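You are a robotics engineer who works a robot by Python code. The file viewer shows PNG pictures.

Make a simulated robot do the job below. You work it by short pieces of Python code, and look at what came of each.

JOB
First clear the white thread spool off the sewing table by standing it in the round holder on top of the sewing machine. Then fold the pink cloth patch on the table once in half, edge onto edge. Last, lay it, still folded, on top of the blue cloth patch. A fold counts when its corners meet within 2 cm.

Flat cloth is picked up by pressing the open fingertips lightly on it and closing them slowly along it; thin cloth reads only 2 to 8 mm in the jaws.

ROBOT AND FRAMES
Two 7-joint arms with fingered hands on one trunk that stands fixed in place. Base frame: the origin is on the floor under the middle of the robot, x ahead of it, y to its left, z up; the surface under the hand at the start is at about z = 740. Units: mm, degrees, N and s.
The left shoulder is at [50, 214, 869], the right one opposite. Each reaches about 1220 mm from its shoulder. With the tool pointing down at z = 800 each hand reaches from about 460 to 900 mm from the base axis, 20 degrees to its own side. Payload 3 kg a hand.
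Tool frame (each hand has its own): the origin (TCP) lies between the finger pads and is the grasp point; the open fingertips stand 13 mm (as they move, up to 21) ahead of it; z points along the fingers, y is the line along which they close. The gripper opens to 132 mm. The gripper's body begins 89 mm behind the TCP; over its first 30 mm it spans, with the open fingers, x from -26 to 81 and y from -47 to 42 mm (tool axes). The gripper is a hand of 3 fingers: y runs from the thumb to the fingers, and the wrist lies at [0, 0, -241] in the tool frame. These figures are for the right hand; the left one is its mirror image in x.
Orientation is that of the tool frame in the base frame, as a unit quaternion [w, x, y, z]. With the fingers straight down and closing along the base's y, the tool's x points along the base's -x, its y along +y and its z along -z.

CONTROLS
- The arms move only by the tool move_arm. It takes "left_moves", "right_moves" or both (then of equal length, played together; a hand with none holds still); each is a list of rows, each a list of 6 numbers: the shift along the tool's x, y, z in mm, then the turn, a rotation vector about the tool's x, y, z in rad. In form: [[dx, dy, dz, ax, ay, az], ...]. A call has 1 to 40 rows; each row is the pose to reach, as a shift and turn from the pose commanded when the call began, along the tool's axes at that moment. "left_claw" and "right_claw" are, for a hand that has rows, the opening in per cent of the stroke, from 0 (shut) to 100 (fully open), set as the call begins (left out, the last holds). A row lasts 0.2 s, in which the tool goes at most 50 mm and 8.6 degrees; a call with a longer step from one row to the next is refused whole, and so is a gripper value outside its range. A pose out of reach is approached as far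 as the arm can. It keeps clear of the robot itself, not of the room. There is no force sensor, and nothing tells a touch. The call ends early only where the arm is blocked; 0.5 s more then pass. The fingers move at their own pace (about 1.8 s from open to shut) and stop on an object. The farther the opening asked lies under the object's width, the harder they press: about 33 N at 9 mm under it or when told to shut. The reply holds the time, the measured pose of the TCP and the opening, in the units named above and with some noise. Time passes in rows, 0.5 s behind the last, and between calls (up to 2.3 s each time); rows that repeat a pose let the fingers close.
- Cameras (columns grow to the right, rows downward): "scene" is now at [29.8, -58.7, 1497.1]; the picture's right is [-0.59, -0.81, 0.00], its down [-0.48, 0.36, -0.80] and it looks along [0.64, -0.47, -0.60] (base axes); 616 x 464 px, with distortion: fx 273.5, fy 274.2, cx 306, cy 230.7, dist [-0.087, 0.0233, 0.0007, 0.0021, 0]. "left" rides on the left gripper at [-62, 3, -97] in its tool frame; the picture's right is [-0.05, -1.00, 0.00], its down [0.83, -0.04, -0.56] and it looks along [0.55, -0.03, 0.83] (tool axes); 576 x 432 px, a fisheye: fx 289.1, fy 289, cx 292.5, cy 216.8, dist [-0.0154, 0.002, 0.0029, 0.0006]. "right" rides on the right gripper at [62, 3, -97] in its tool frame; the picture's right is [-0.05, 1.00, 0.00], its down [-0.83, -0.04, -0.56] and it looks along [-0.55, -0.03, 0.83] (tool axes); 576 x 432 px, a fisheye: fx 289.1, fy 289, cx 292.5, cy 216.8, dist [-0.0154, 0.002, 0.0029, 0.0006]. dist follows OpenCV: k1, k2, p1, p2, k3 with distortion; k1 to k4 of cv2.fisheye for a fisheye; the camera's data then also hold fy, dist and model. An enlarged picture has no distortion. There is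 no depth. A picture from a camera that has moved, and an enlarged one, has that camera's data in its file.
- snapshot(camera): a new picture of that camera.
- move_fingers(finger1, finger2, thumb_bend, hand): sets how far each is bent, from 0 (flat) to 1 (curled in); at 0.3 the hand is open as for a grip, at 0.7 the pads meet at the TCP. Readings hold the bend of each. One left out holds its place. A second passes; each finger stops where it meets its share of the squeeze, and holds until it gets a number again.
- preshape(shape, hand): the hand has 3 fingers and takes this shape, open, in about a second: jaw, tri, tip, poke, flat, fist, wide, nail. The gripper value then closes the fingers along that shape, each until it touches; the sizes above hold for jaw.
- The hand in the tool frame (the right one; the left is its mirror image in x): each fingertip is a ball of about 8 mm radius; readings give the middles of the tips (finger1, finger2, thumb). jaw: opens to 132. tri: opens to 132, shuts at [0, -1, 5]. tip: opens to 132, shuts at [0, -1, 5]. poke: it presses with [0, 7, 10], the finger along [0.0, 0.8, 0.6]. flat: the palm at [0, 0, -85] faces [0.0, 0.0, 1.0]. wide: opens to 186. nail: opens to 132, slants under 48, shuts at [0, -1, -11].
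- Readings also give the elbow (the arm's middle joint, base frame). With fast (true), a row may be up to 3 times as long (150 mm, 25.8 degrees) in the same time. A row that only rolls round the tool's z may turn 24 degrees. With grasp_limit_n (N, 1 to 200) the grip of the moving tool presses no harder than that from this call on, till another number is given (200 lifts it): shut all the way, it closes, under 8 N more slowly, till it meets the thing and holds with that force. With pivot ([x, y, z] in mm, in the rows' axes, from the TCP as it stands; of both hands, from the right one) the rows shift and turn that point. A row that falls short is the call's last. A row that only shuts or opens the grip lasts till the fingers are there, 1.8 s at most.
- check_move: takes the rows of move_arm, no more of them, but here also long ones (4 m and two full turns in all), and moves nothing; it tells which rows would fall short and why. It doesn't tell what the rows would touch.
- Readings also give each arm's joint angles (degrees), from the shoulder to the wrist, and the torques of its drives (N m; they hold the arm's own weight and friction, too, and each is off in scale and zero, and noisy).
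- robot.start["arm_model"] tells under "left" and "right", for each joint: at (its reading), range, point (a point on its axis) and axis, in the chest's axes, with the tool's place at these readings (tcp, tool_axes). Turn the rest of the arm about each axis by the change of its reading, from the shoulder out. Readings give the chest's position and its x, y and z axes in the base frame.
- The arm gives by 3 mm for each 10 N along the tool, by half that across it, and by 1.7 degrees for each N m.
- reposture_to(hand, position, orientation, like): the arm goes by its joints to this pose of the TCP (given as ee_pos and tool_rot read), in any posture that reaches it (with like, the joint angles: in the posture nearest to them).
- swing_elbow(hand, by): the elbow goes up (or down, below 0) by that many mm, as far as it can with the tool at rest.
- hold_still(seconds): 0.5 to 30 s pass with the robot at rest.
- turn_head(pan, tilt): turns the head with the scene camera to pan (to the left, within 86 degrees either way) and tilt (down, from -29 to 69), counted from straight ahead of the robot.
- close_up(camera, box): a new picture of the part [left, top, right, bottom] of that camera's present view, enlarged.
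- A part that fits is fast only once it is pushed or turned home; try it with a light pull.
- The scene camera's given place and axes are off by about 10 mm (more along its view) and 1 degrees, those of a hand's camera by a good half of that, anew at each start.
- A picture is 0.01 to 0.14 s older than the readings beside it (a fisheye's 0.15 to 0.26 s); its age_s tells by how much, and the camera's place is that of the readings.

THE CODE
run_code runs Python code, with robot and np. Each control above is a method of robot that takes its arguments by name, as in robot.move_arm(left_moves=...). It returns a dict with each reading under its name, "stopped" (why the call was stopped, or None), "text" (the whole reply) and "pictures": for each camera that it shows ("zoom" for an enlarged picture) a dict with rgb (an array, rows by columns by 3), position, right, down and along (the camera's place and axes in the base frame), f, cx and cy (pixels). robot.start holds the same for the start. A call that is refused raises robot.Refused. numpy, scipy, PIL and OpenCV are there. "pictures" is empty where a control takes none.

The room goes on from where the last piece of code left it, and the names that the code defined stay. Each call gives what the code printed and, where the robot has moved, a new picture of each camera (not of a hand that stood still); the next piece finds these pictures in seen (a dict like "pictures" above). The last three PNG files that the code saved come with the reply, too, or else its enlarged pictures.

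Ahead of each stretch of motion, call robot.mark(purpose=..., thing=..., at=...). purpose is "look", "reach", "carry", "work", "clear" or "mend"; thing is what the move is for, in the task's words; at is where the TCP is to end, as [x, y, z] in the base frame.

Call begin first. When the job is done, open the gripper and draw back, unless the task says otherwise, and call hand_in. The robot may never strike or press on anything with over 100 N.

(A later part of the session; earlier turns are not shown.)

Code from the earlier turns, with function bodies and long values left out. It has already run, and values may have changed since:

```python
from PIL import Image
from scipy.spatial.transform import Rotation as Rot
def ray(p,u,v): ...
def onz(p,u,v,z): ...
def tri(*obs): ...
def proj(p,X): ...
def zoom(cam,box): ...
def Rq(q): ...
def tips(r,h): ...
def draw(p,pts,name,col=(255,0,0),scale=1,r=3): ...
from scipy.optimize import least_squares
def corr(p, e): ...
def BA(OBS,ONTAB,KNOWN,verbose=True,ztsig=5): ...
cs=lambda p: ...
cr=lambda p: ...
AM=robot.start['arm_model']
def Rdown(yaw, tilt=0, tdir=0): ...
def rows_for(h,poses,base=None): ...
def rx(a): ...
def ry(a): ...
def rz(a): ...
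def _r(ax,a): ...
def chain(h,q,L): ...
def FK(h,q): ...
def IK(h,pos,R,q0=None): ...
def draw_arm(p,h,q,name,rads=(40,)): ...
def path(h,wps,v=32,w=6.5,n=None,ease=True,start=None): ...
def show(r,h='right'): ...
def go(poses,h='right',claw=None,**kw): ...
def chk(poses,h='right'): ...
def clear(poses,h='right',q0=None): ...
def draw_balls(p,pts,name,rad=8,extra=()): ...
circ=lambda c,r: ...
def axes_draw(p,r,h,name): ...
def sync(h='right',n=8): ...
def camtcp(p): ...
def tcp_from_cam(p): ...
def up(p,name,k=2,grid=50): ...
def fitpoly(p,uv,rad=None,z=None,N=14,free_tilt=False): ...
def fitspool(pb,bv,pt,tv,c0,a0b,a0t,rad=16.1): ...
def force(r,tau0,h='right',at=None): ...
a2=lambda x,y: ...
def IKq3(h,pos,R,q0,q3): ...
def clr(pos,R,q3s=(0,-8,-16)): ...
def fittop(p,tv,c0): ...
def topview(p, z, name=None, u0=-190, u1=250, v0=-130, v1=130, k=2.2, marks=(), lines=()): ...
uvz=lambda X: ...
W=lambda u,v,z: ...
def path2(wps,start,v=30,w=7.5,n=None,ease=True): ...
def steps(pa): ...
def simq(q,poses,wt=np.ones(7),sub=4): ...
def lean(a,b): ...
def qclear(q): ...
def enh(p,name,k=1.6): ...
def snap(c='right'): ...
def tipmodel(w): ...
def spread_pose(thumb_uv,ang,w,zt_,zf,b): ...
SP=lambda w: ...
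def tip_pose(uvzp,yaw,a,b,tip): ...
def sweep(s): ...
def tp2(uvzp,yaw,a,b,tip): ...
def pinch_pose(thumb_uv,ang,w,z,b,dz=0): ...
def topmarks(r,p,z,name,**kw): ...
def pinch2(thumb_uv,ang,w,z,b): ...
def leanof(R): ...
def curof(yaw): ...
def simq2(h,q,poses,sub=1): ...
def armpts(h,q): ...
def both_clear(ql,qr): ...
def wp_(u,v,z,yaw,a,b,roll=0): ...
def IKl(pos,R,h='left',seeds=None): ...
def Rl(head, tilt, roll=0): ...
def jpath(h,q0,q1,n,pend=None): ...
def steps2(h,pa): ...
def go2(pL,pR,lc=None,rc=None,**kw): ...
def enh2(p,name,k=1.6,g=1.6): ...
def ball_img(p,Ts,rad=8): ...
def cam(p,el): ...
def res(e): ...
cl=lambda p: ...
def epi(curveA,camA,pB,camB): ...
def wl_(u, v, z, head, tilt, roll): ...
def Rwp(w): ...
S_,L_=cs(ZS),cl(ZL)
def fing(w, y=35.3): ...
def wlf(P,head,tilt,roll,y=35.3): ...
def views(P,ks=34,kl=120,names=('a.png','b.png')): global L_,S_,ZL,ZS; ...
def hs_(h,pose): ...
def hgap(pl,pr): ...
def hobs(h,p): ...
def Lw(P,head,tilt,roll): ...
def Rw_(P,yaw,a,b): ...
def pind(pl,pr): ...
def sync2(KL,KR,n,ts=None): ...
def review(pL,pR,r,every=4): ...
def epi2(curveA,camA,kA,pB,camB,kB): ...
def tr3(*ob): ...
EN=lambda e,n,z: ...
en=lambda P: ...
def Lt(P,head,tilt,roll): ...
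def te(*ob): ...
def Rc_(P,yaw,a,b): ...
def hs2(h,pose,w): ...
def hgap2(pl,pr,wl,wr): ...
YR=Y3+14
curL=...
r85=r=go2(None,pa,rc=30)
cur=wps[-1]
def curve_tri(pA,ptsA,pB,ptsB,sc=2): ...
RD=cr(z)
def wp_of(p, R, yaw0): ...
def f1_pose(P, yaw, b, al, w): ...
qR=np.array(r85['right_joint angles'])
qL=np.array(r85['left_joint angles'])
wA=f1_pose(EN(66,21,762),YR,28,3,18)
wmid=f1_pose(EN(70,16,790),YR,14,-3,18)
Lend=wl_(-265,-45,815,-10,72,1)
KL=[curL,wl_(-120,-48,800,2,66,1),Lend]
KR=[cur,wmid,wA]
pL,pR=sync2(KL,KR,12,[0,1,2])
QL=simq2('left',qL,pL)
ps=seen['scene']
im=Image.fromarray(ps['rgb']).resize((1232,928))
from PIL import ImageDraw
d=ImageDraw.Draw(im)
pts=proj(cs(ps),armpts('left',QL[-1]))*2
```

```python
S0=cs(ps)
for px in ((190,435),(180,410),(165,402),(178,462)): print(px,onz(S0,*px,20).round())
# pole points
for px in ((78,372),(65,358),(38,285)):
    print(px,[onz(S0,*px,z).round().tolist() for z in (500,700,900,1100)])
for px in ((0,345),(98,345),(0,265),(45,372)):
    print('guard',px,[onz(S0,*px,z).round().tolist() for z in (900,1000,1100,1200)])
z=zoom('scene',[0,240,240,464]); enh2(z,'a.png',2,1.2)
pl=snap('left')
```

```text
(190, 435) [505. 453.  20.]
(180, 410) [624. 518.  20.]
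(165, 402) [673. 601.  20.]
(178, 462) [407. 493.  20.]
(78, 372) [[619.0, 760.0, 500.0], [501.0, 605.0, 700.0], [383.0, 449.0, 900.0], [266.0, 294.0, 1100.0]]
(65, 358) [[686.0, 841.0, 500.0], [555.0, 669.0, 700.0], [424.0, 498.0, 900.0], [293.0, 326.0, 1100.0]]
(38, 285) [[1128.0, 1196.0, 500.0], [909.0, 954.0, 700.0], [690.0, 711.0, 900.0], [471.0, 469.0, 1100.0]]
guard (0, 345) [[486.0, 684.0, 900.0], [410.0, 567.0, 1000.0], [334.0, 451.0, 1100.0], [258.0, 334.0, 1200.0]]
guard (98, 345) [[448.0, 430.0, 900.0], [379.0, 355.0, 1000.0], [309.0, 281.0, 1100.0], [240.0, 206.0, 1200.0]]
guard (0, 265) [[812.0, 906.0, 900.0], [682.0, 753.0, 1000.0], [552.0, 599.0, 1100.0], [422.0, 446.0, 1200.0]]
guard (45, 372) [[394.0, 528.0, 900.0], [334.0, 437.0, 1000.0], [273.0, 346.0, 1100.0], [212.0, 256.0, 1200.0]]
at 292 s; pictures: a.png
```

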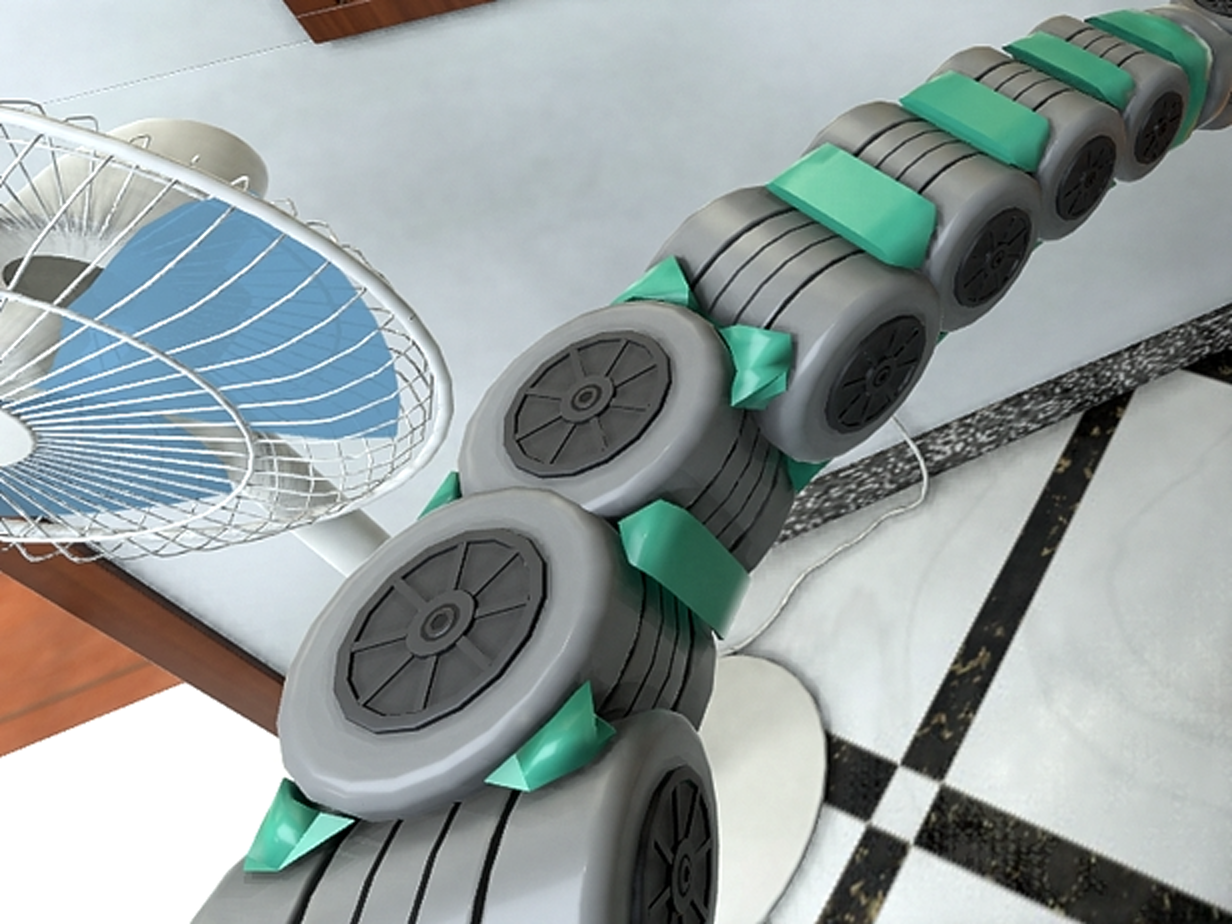

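```python
FAN=np.array([470,580,1010.])
def fand(q): return int(np.linalg.norm(armpts('left',q)-FAN,axis=1).min()-235-55)
print('now',fand(qL))
for Lend in (wl_(-130,-50,800,5,62,1),wl_(-150,-60,830,10,55,1),wl_(-200,-80,850,15,45,1),wl_(-260,-110,880,20,35,1),wl_(-280,-120,860,30,50,1),wl_(-290,-120,850,30,60,1)):
    mid=tuple((np.array(a,float)+np.array(b,float))/2 for a,b in zip(curL,Lend))
    KL=[curL,mid,Lend]; KR=[cur,wmid,wA]
    pL,pR=sync2(KL,KR,12,[0,1,2]); QL=simq2('left',qL,pL); QR=simq2('right',qR,pR)
    print(uvz(Lend[0]).round(),'fan',min(fand(q) for q in QL),'gap',min(hgap2(a,b,30,25)[0] for a,b in zip(pL,pR)),'obst',int(min(hobs('left',a)[0] for a in pL)),both_clear(QL[-1],QR[-1]))
    print('  ',robot.check_move(left_moves=rows_for('left',pL),right_moves=rows_for('right',pR))['text'].split('\n')[0])
```

```text
now 123
[-130.  -50.  800.] fan 72 gap 44 obst 115 L [31, 26, -34, 9, 95, 11, -10] mach 273 spool 499 umax -289 vmax -64 zmin 885 | R [17, 26, -9, 6, -24, 23, -20] mach 172 spool 200 umax -38 vmax -5 zmin 933 | LR 246
   every row is in reach
[-150.  -60.  830.] fan 108 gap 50 obst 106 L [30, 20, -38, 11, 105, 12, -2] mach 272 spool 474 umax -296 vmax -86 zmin 934 | R [17, 26, -9, 6, -24, 23, -20] mach 172 spool 200 umax -38 vmax -5 zmin 933 | LR 223
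   every row is in reach
[-200.  -80.  850.] fan 119 gap 65 obst 100 L [21, 13, -37, 16, 111, 15, 4] mach 293 spool 461 umax -324 vmax -113 zmin 978 | R [17, 26, -9, 6, -24, 23, -20] mach 172 spool 200 umax -38 vmax -5 zmin 933 | LR 219
   every row is in reach
[-260. -110.  880.] fan 122 gap 66 obst 94 L [13, 9, -35, 20, 103, 18, 14] mach 314 spool 457 umax -358 vmax -146 zmin 1029 | R [17, 26, -9, 6, -24, 23, -20] mach 172 spool 200 umax -38 vmax -5 zmin 933 | LR 223
   every row is in reach
[-280. -120.  860.] fan 89 gap 68 obst 98 L [113, 5, -65, -16, 43, 13, 96] mach 335 spool 460 umax -400 vmax -189 zmin 977 | R [17, 26, -9, 6, -24, 23, -20] mach 172 spool 200 umax -38 vmax -5 zmin 933 | LR 277
   every row is in reach
[-290. -120.  850.] fan 78 gap 69 obst 102 L [118, 12, -74, -11, 36, 8, 79] mach 358 spool 480 umax -426 vmax -199 zmin 941 | R [17, 26, -9, 6, -24, 23, -20] mach 172 spool 200 umax -38 vmax -5 zmin 933 | LR 316
   every row is in reach
at 292 s; pictures: scene
```

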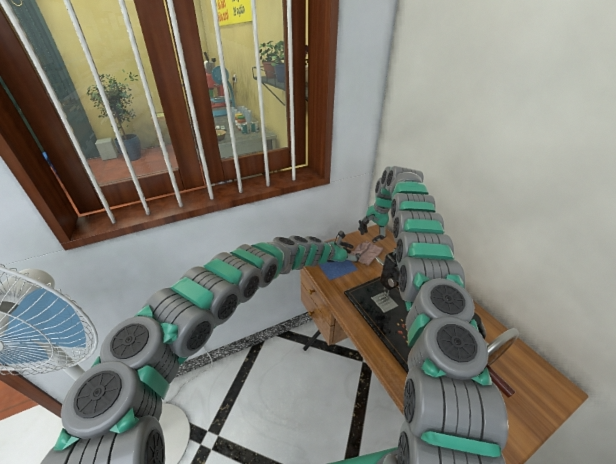

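```python
Lend=wl_(-160,-68,835,10,53,1)
mid=tuple((np.array(a,float)+np.array(b,float))/2 for a,b in zip(curL,Lend))
wA=f1_pose(EN(66,22,760),YR,28,3,18)
KL=[curL,mid,Lend]; KR=[cur,wmid,wA]
pL,pR=sync2(KL,KR,11,[0,1,2]); QL=simq2('left',qL,pL); print(min(fand(q) for q in QL),QL[-1].round())
robot.mark(purpose='mend',thing='pink cloth patch',at=list(wA[0].round()))
r86=r=go2(pL,pR,rc=14); cur=wA; curL=Lend
print([en(uvz(t)).tolist() for t in tips(r,'right')], fand(np.array(r['left_joint angles'])))
views(EN(75,0,750),8,35); pr=snap('right'); R_=cr(pr); c=proj(R_,W(*EN(75,0,750)))[0]; z=zoom('right',[int(c[0]-80),int(c[1]-80),int(c[0]+80),int(c[1]+80)]); enh2(z,'c.png',2,2.0); RC=cr(z)
```

```text
112 [ 30.  18. -38.  12. 108.  13.  -0.]
left t 294.3 uvz [-162.   -66.3  833.6] cmd [-160.  -68.  835.] w 30.4 bend [0.61, 0.61, 0.61] tips [[-11.2, 22.4, 4.8], [11.0, 22.6, 4.5], [-0.5, -23.7, 3.9]] 
  q [11.6, 17.6, -27.8, 17.1, 113.3, 14.0, -17.3] tau [0.15, -20.53, 4.76, -2.97, 0.9, 0.36, -0.13]
right t 294.3 uvz [ 45.4   7.9 772.1] cmd [ 46.6   6.8 771.4] w 18.5 bend [0.65, 0.64, 0.64] tips [[12.3, 16.5, 4.9], [-12.4, 17.7, 5.0], [0.0, -17.9, 4.0]] 
  q [16.4, 26.2, -9.3, 5.6, -24.2, 23.2, -19.7] tau [-0.53, -24.92, 1.47, -4.98, -1.0, -0.22, 0.06]
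[[64.7, 23.1, 761.2], [86.4, 20.0, 772.6], [67.4, -12.3, 769.5]] 174
at 294 s; pictures: scene, right, left, a.png, b.png, c.png
```

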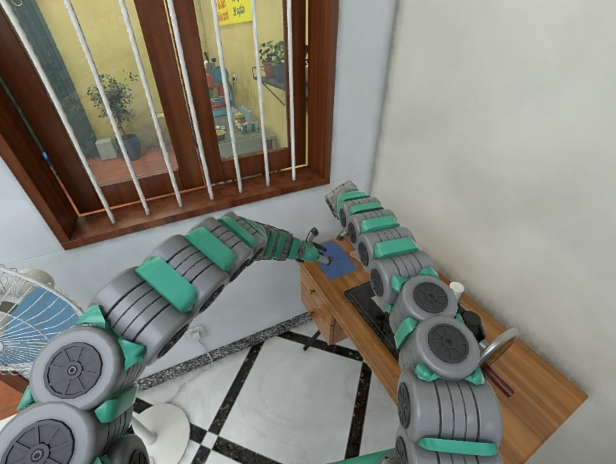

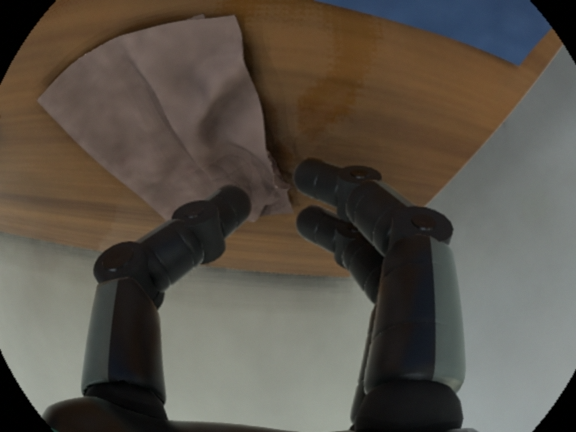

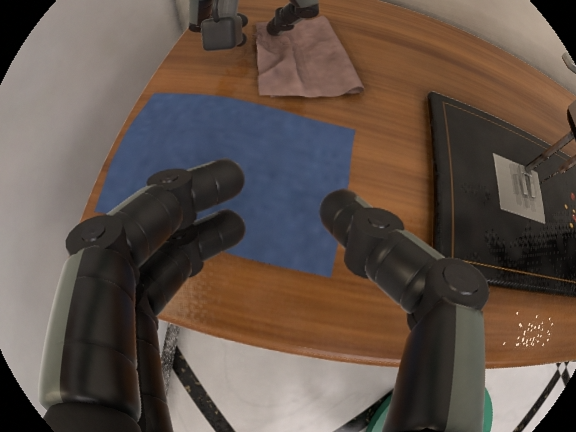

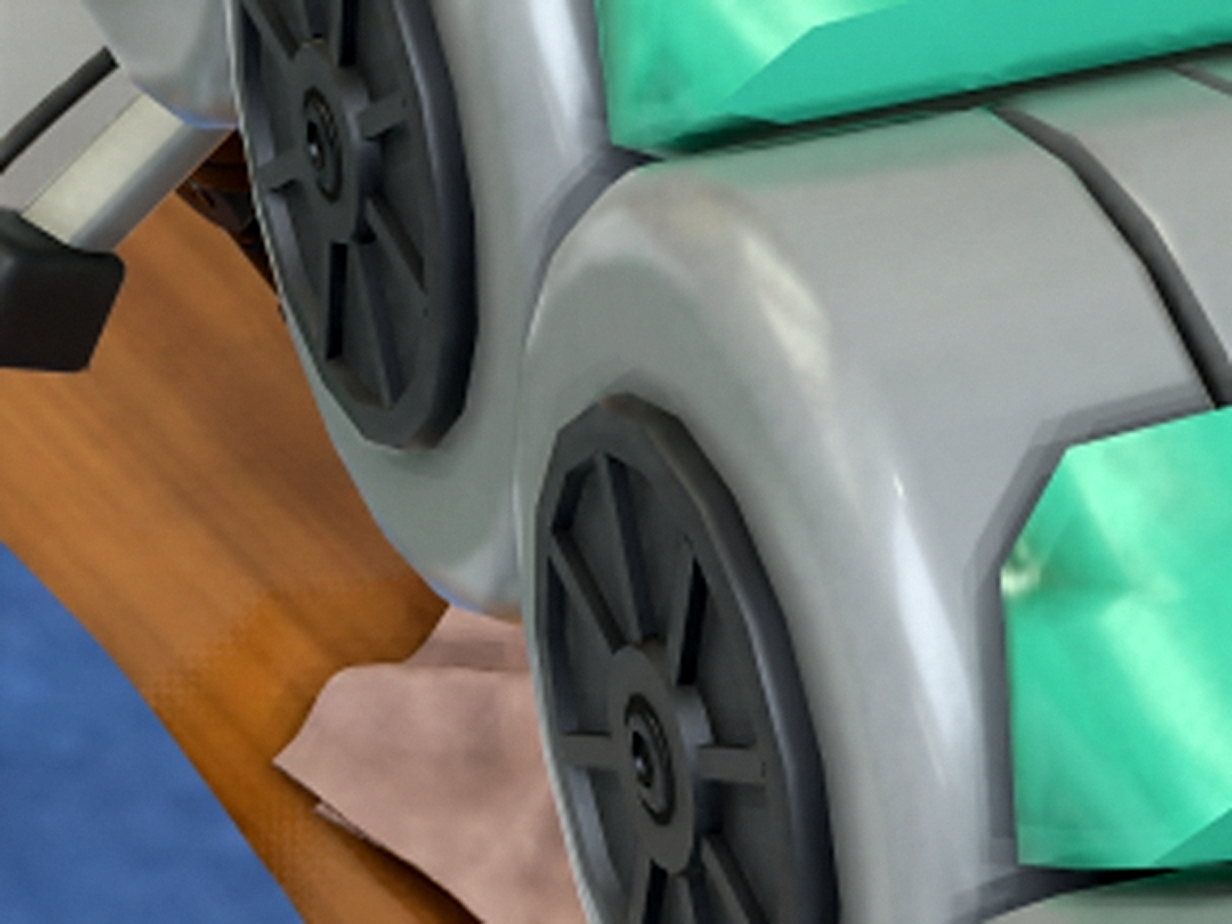

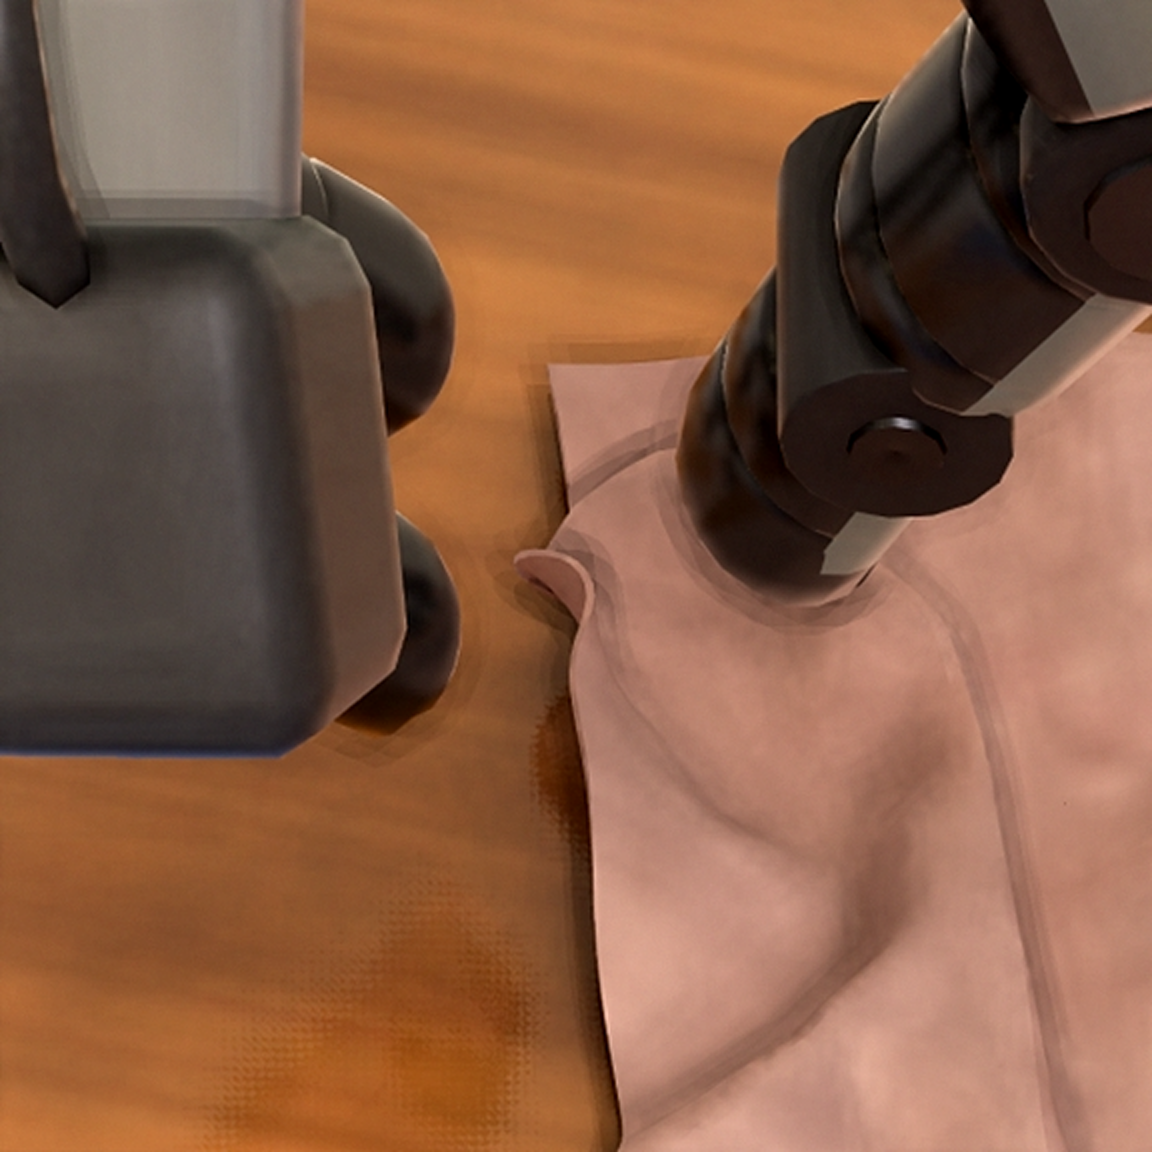

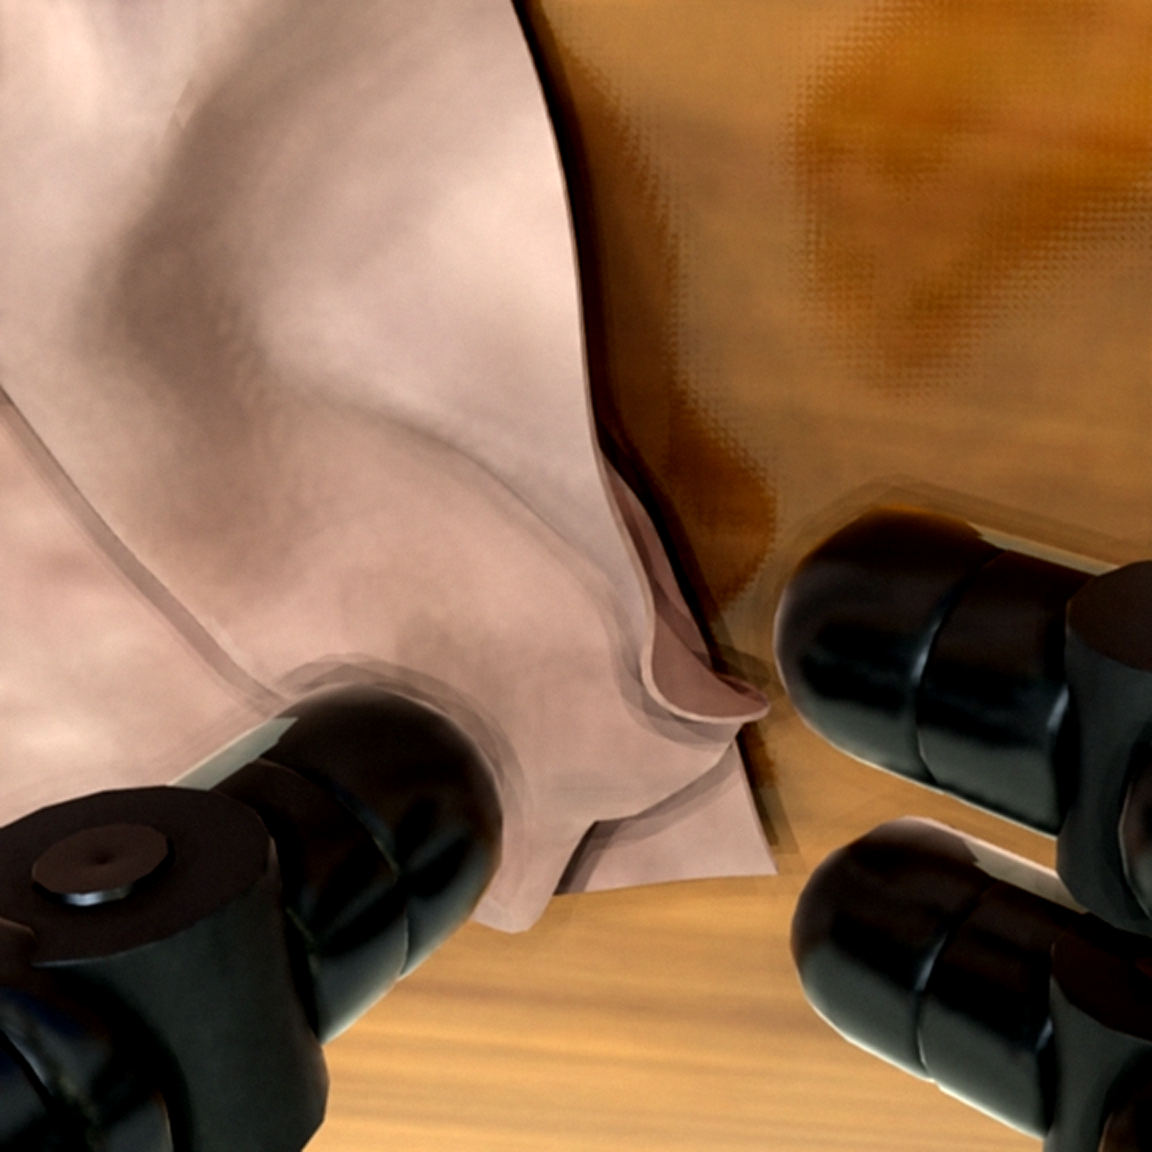

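```python
Rnow=[(515,0),(550,120),(575,250),(585,370),(600,450),(630,540),(650,600),(645,660),(660,700),(720,722),(768,708)]
RedgeD=[(1030,876),(1015,862),(1003,848),(997,825),(1000,800),(1005,770),(995,700),(975,600),(955,520),(957,400),(935,290)]
for o in curve_tri(RC,Rnow,RD,RedgeD): print(o)
print('p1',te((RC,388,437),(RD,509,511.5)),'tip',te((RC,384,354),(RD,515,438)))
print('bottom edge',[en(uvz(onz(RC,*px,741.5))).tolist() for px in ((303,230),(330,275),(355,325))])
for t in tips(r,'right'): print(proj(RC,t)*2)
```

```text
([32.6, 9.3, 742.2], 0.3)
([38.4, 9.2, 744.5], 0.4)
([44.5, 8.7, 747.8], 0.4)
([49.4, 7.9, 752.0], 0.3)
([53.6, 7.5, 754.2], 0.3)
([60.8, 7.0, 755.2], 0.4)
([65.9, 6.6, 756.0], 0.4)
([71.8, 4.3, 756.2], 0.2)
([77.9, 3.3, 755.2], 0.4)
([84.4, 5.6, 753.2], 0.4)
([88.7, 7.9, 749.5], 0.3)
p1 (array([121.3,  -0.2, 745.6]), [0.2, 0.2]) tip (array([ 88.9,   8. , 749.5]), [0.1, 0.1])
bottom edge [[68.1, 1.6, 741.5], [78.4, 2.1, 741.5], [91.2, 2.1, 741.5]]
[[898.9 622.3]]
[[918.6 955.1]]
[[361.5 822.6]]
at 294 s; pictures: none, as the robot has not moved
```

```python
tau86=np.array(r86['right_joint torques'])
wps=[f1_pose(EN(66,20,752),YR,28,3,18),f1_pose(EN(66,13.5,750.3),YR,28,3,18)]
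pa=path2(wps,cur,v=5)
r87=r=go2(None,pa); cur=wps[-1]
print([en(uvz(t)).tolist() for t in tips(r,'right')], force(r,tau86)[0].round(1))
def look2(P,kl=35,kr=80):
    global RC,L_,R_
    pl=snap('left'); c=np.clip(proj(cl(pl),W(*P))[0],kl,[576-kl,432-kl]); z=zoom('left',[int(c[0]-kl),int(c[1]-kl),int(c[0]+kl),int(c[1]+kl)]); enh2(z,'b.png',2,1.8); L_=cl(z)
    pr=snap('right'); R_=cr(pr); c=np.clip(proj(R_,W(*P))[0],kr,[576-kr,432-kr]); z=zoom('right',[int(c[0]-kr),int(c[1]-kr),int(c[0]+kr),int(c[1]+kr)]); enh2(z,'c.png',2,2.0); RC=cr(z)
look2(EN(70,0,750),35,70)
```

```text
right t 295.8 uvz [ 50.9  -1.1 761.4] cmd [ 50.2  -0.9 761.7] w 18.5 bend [0.65, 0.64, 0.64] tips [[12.3, 16.5, 4.9], [-12.4, 17.7, 5.0], [0.0, -17.9, 4.0]] 
  q [16.6, 25.8, -9.2, 6.7, -24.4, 22.2, -18.9] tau [-0.31, -23.16, 0.91, -4.43, -0.82, -0.17, -0.01]
[[65.8, 12.6, 750.4], [87.6, 9.6, 761.8], [68.5, -22.8, 758.8]] [-0.  -0.3  0.6]
at 296 s; pictures: scene, right, b.png, c.png
```

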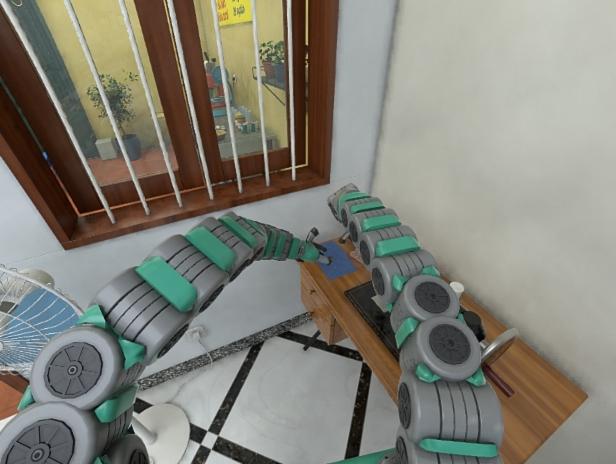

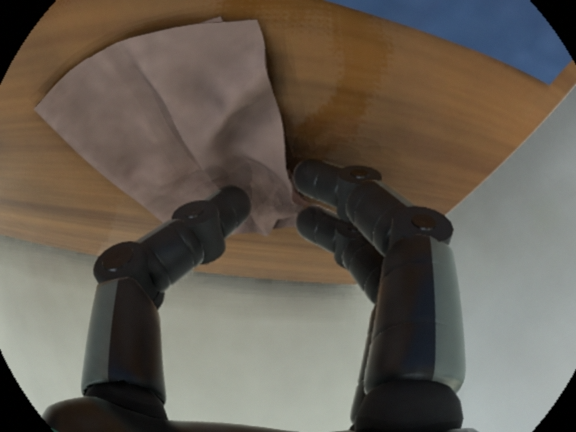

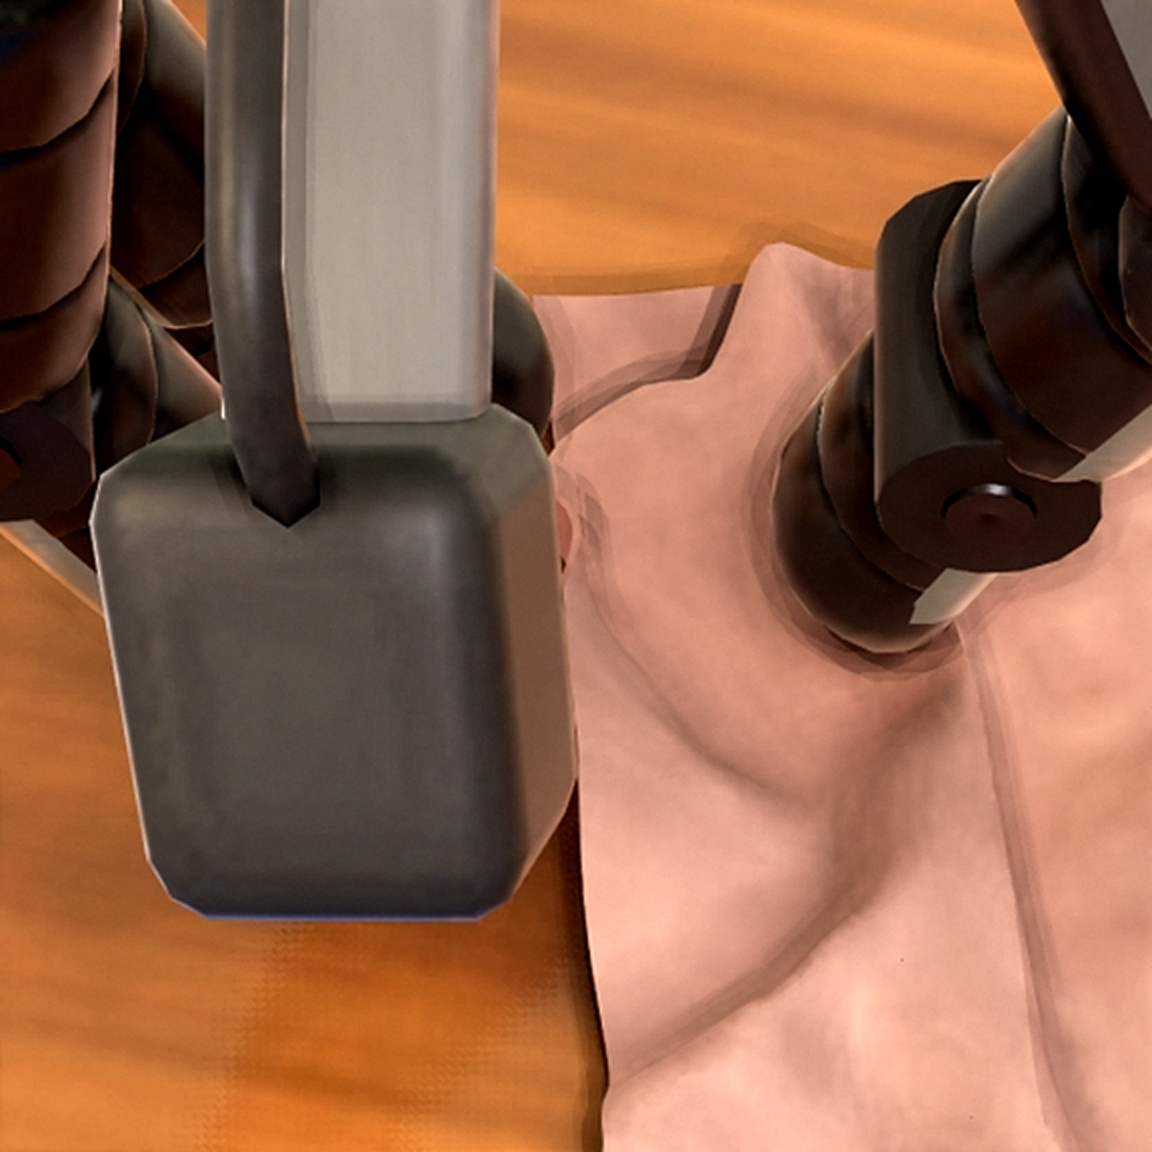

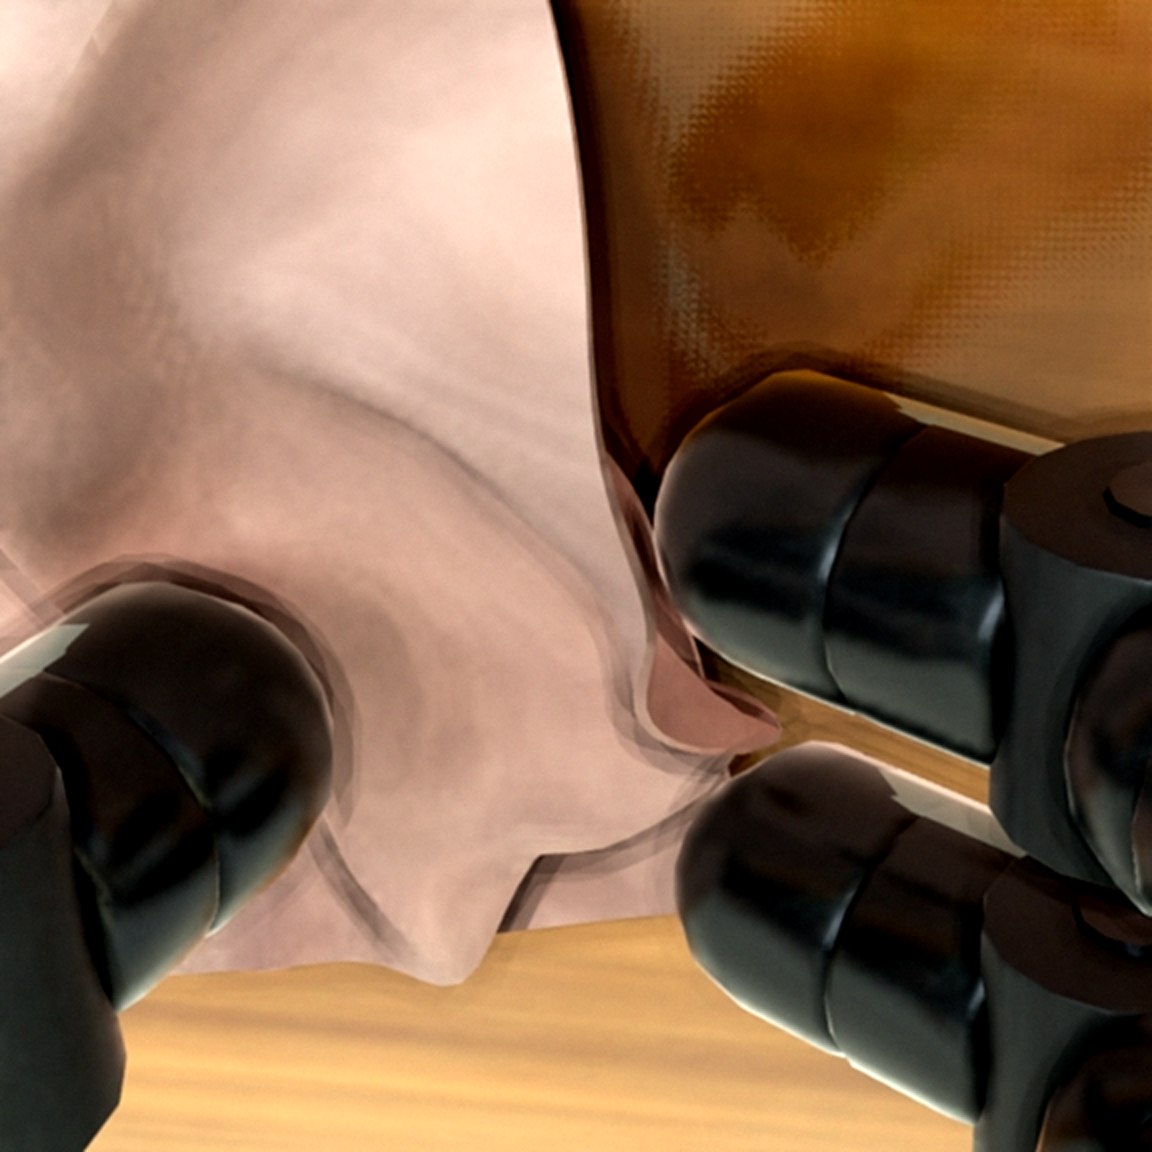

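```python
print('p3',en(uvz(onz(R_,258,20,741.5))),'p4',en(uvz(onz(R_,221,17,741))))
wps=[f1_pose(EN(66,12,750.8),YR,28,3,18)]
pa=path2(wps,cur,n=5)
r88=r=go2(None,pa,rc=0,grasp_limit_n=12); cur=wps[-1]
print([en(uvz(t)).tolist() for t in tips(r,'right')], force(r,tau86)[0].round(1))
look2(EN(70,0,750),35,70)
```

```text
p3 [  1.2  12.1 741.5] p4 [ -3.    2.5 741. ]
right t 297.7 uvz [ 51.1  -1.6 763.4] cmd [ 50.9  -2.3 762.2] w 0.2 bend [0.71, 0.73, 0.7] tips [[12.0, 4.8, 6.2], [-12.0, -0.2, 5.6], [0.0, -3.3, 3.7]] 
  q [16.6, 25.7, -9.2, 6.8, -24.3, 22.1, -18.9] tau [-0.67, -22.5, 0.98, -3.58, -0.78, -0.2, 0.01]
[[64.0, 0.4, 752.0], [83.4, -8.5, 764.1], [71.5, -9.1, 760.3]] [-0.1 -0.3  1. ]
at 300 s; pictures: scene, right, b.png, c.png
```

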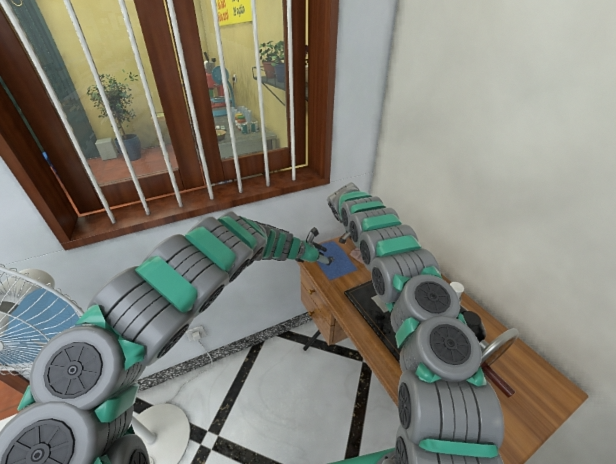

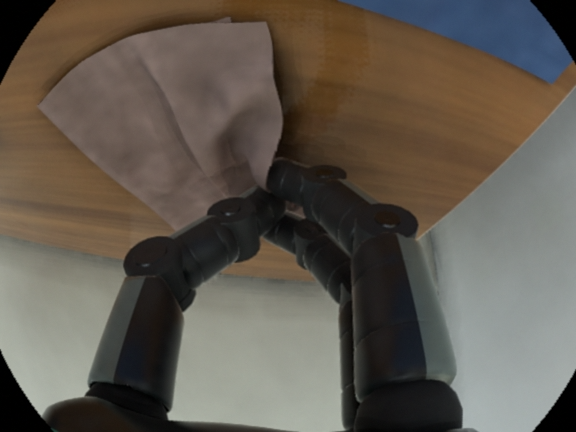

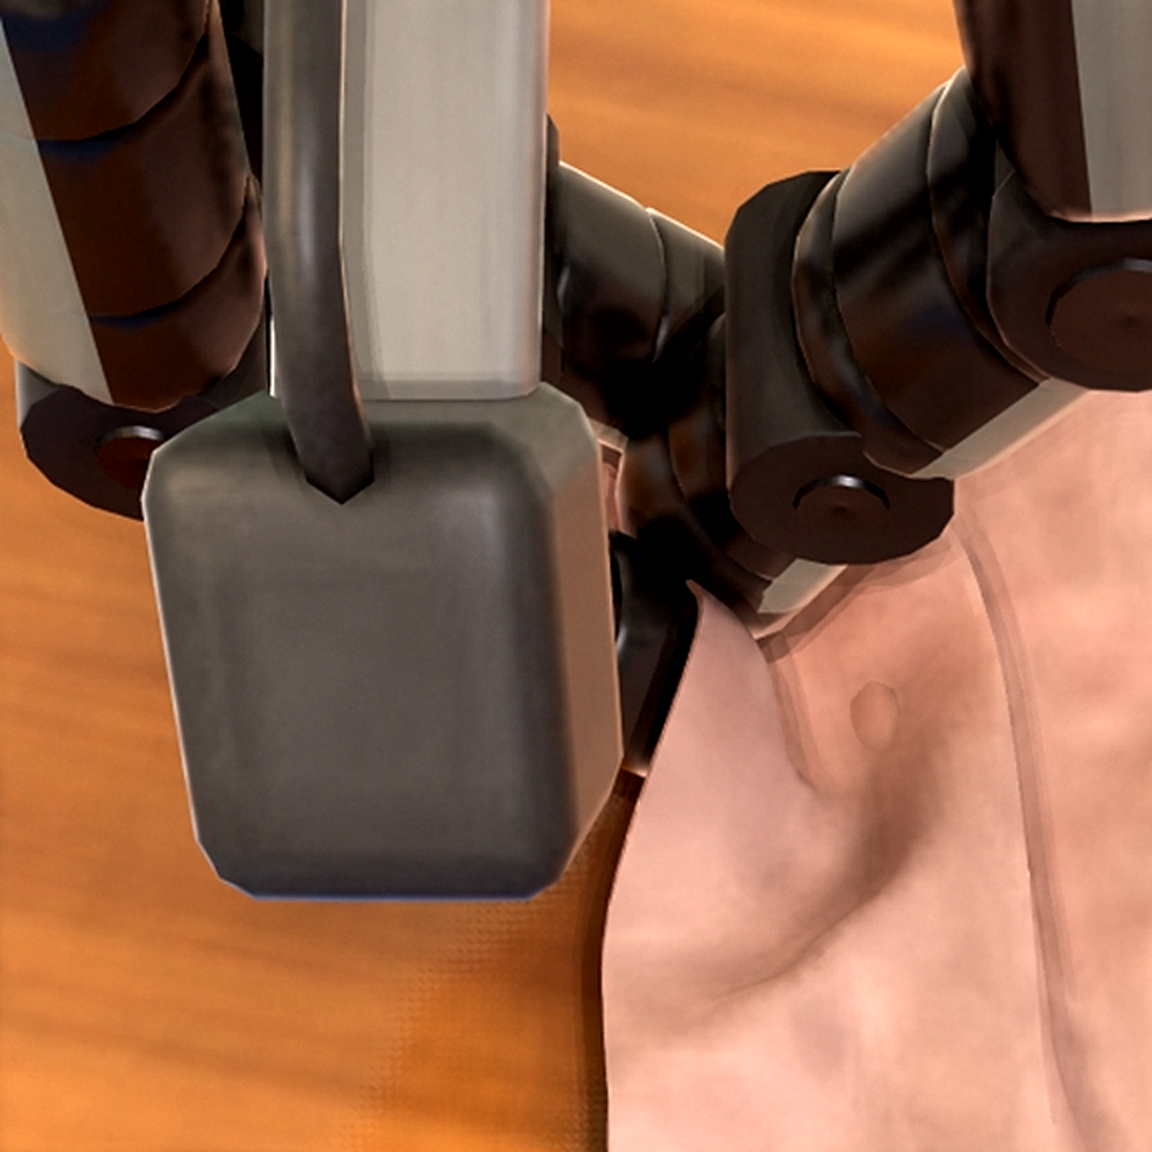

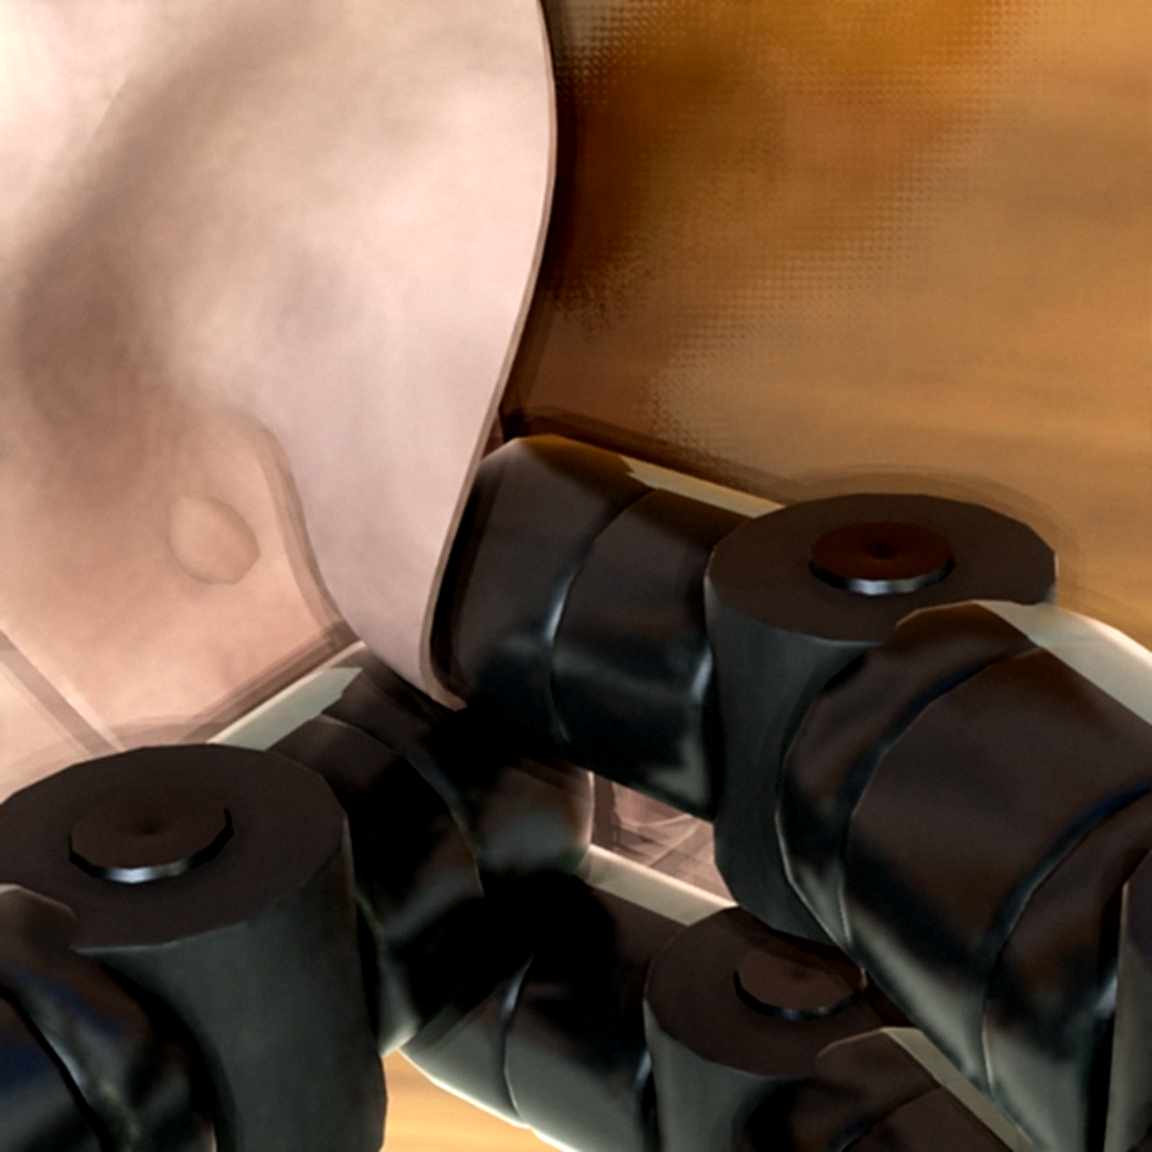

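```python
wps=[f1_pose(EN(65,7,770),YR,28,3,18),f1_pose(EN(64,-12,800),YR,28,0,18)]
pa=path2(wps,cur,v=10)
Q=simq2('right',np.array(r['right_joint angles']),pa); print(both_clear(np.array(r86['left_joint angles']),Q[-1]))
r89=r=go2(None,pa); cur=wps[-1]
print([en(uvz(t)).tolist() for t in tips(r,'right')])
look2(EN(70,-20,770),50,130)
```

```text
L [12, 18, -28, 17, 113, 14, -17] mach 277 spool 470 umax -303 vmax -92 zmin 943 | R [17, 22, -8, 11, -21, 19, -21] mach 179 spool 234 umax -23 vmax -46 zmin 971 | LR 259
right t 301.6 uvz [ 58.5 -24.  812.6] cmd [ 59.8 -25.  810.6] w 0.2 bend [0.71, 0.73, 0.7] tips [[11.9, 3.3, 5.9], [-12.0, -0.2, 5.6], [0.0, -3.3, 3.7]] 
  q [16.9, 22.0, -8.3, 10.7, -20.8, 19.1, -20.8] tau [-0.51, -20.51, 1.05, -4.12, -0.63, -0.08, -0.02]
[[60.8, -24.0, 801.8], [80.7, -31.6, 813.3], [68.8, -32.4, 809.3]]
at 304 s; pictures: scene, right, b.png, c.png
```

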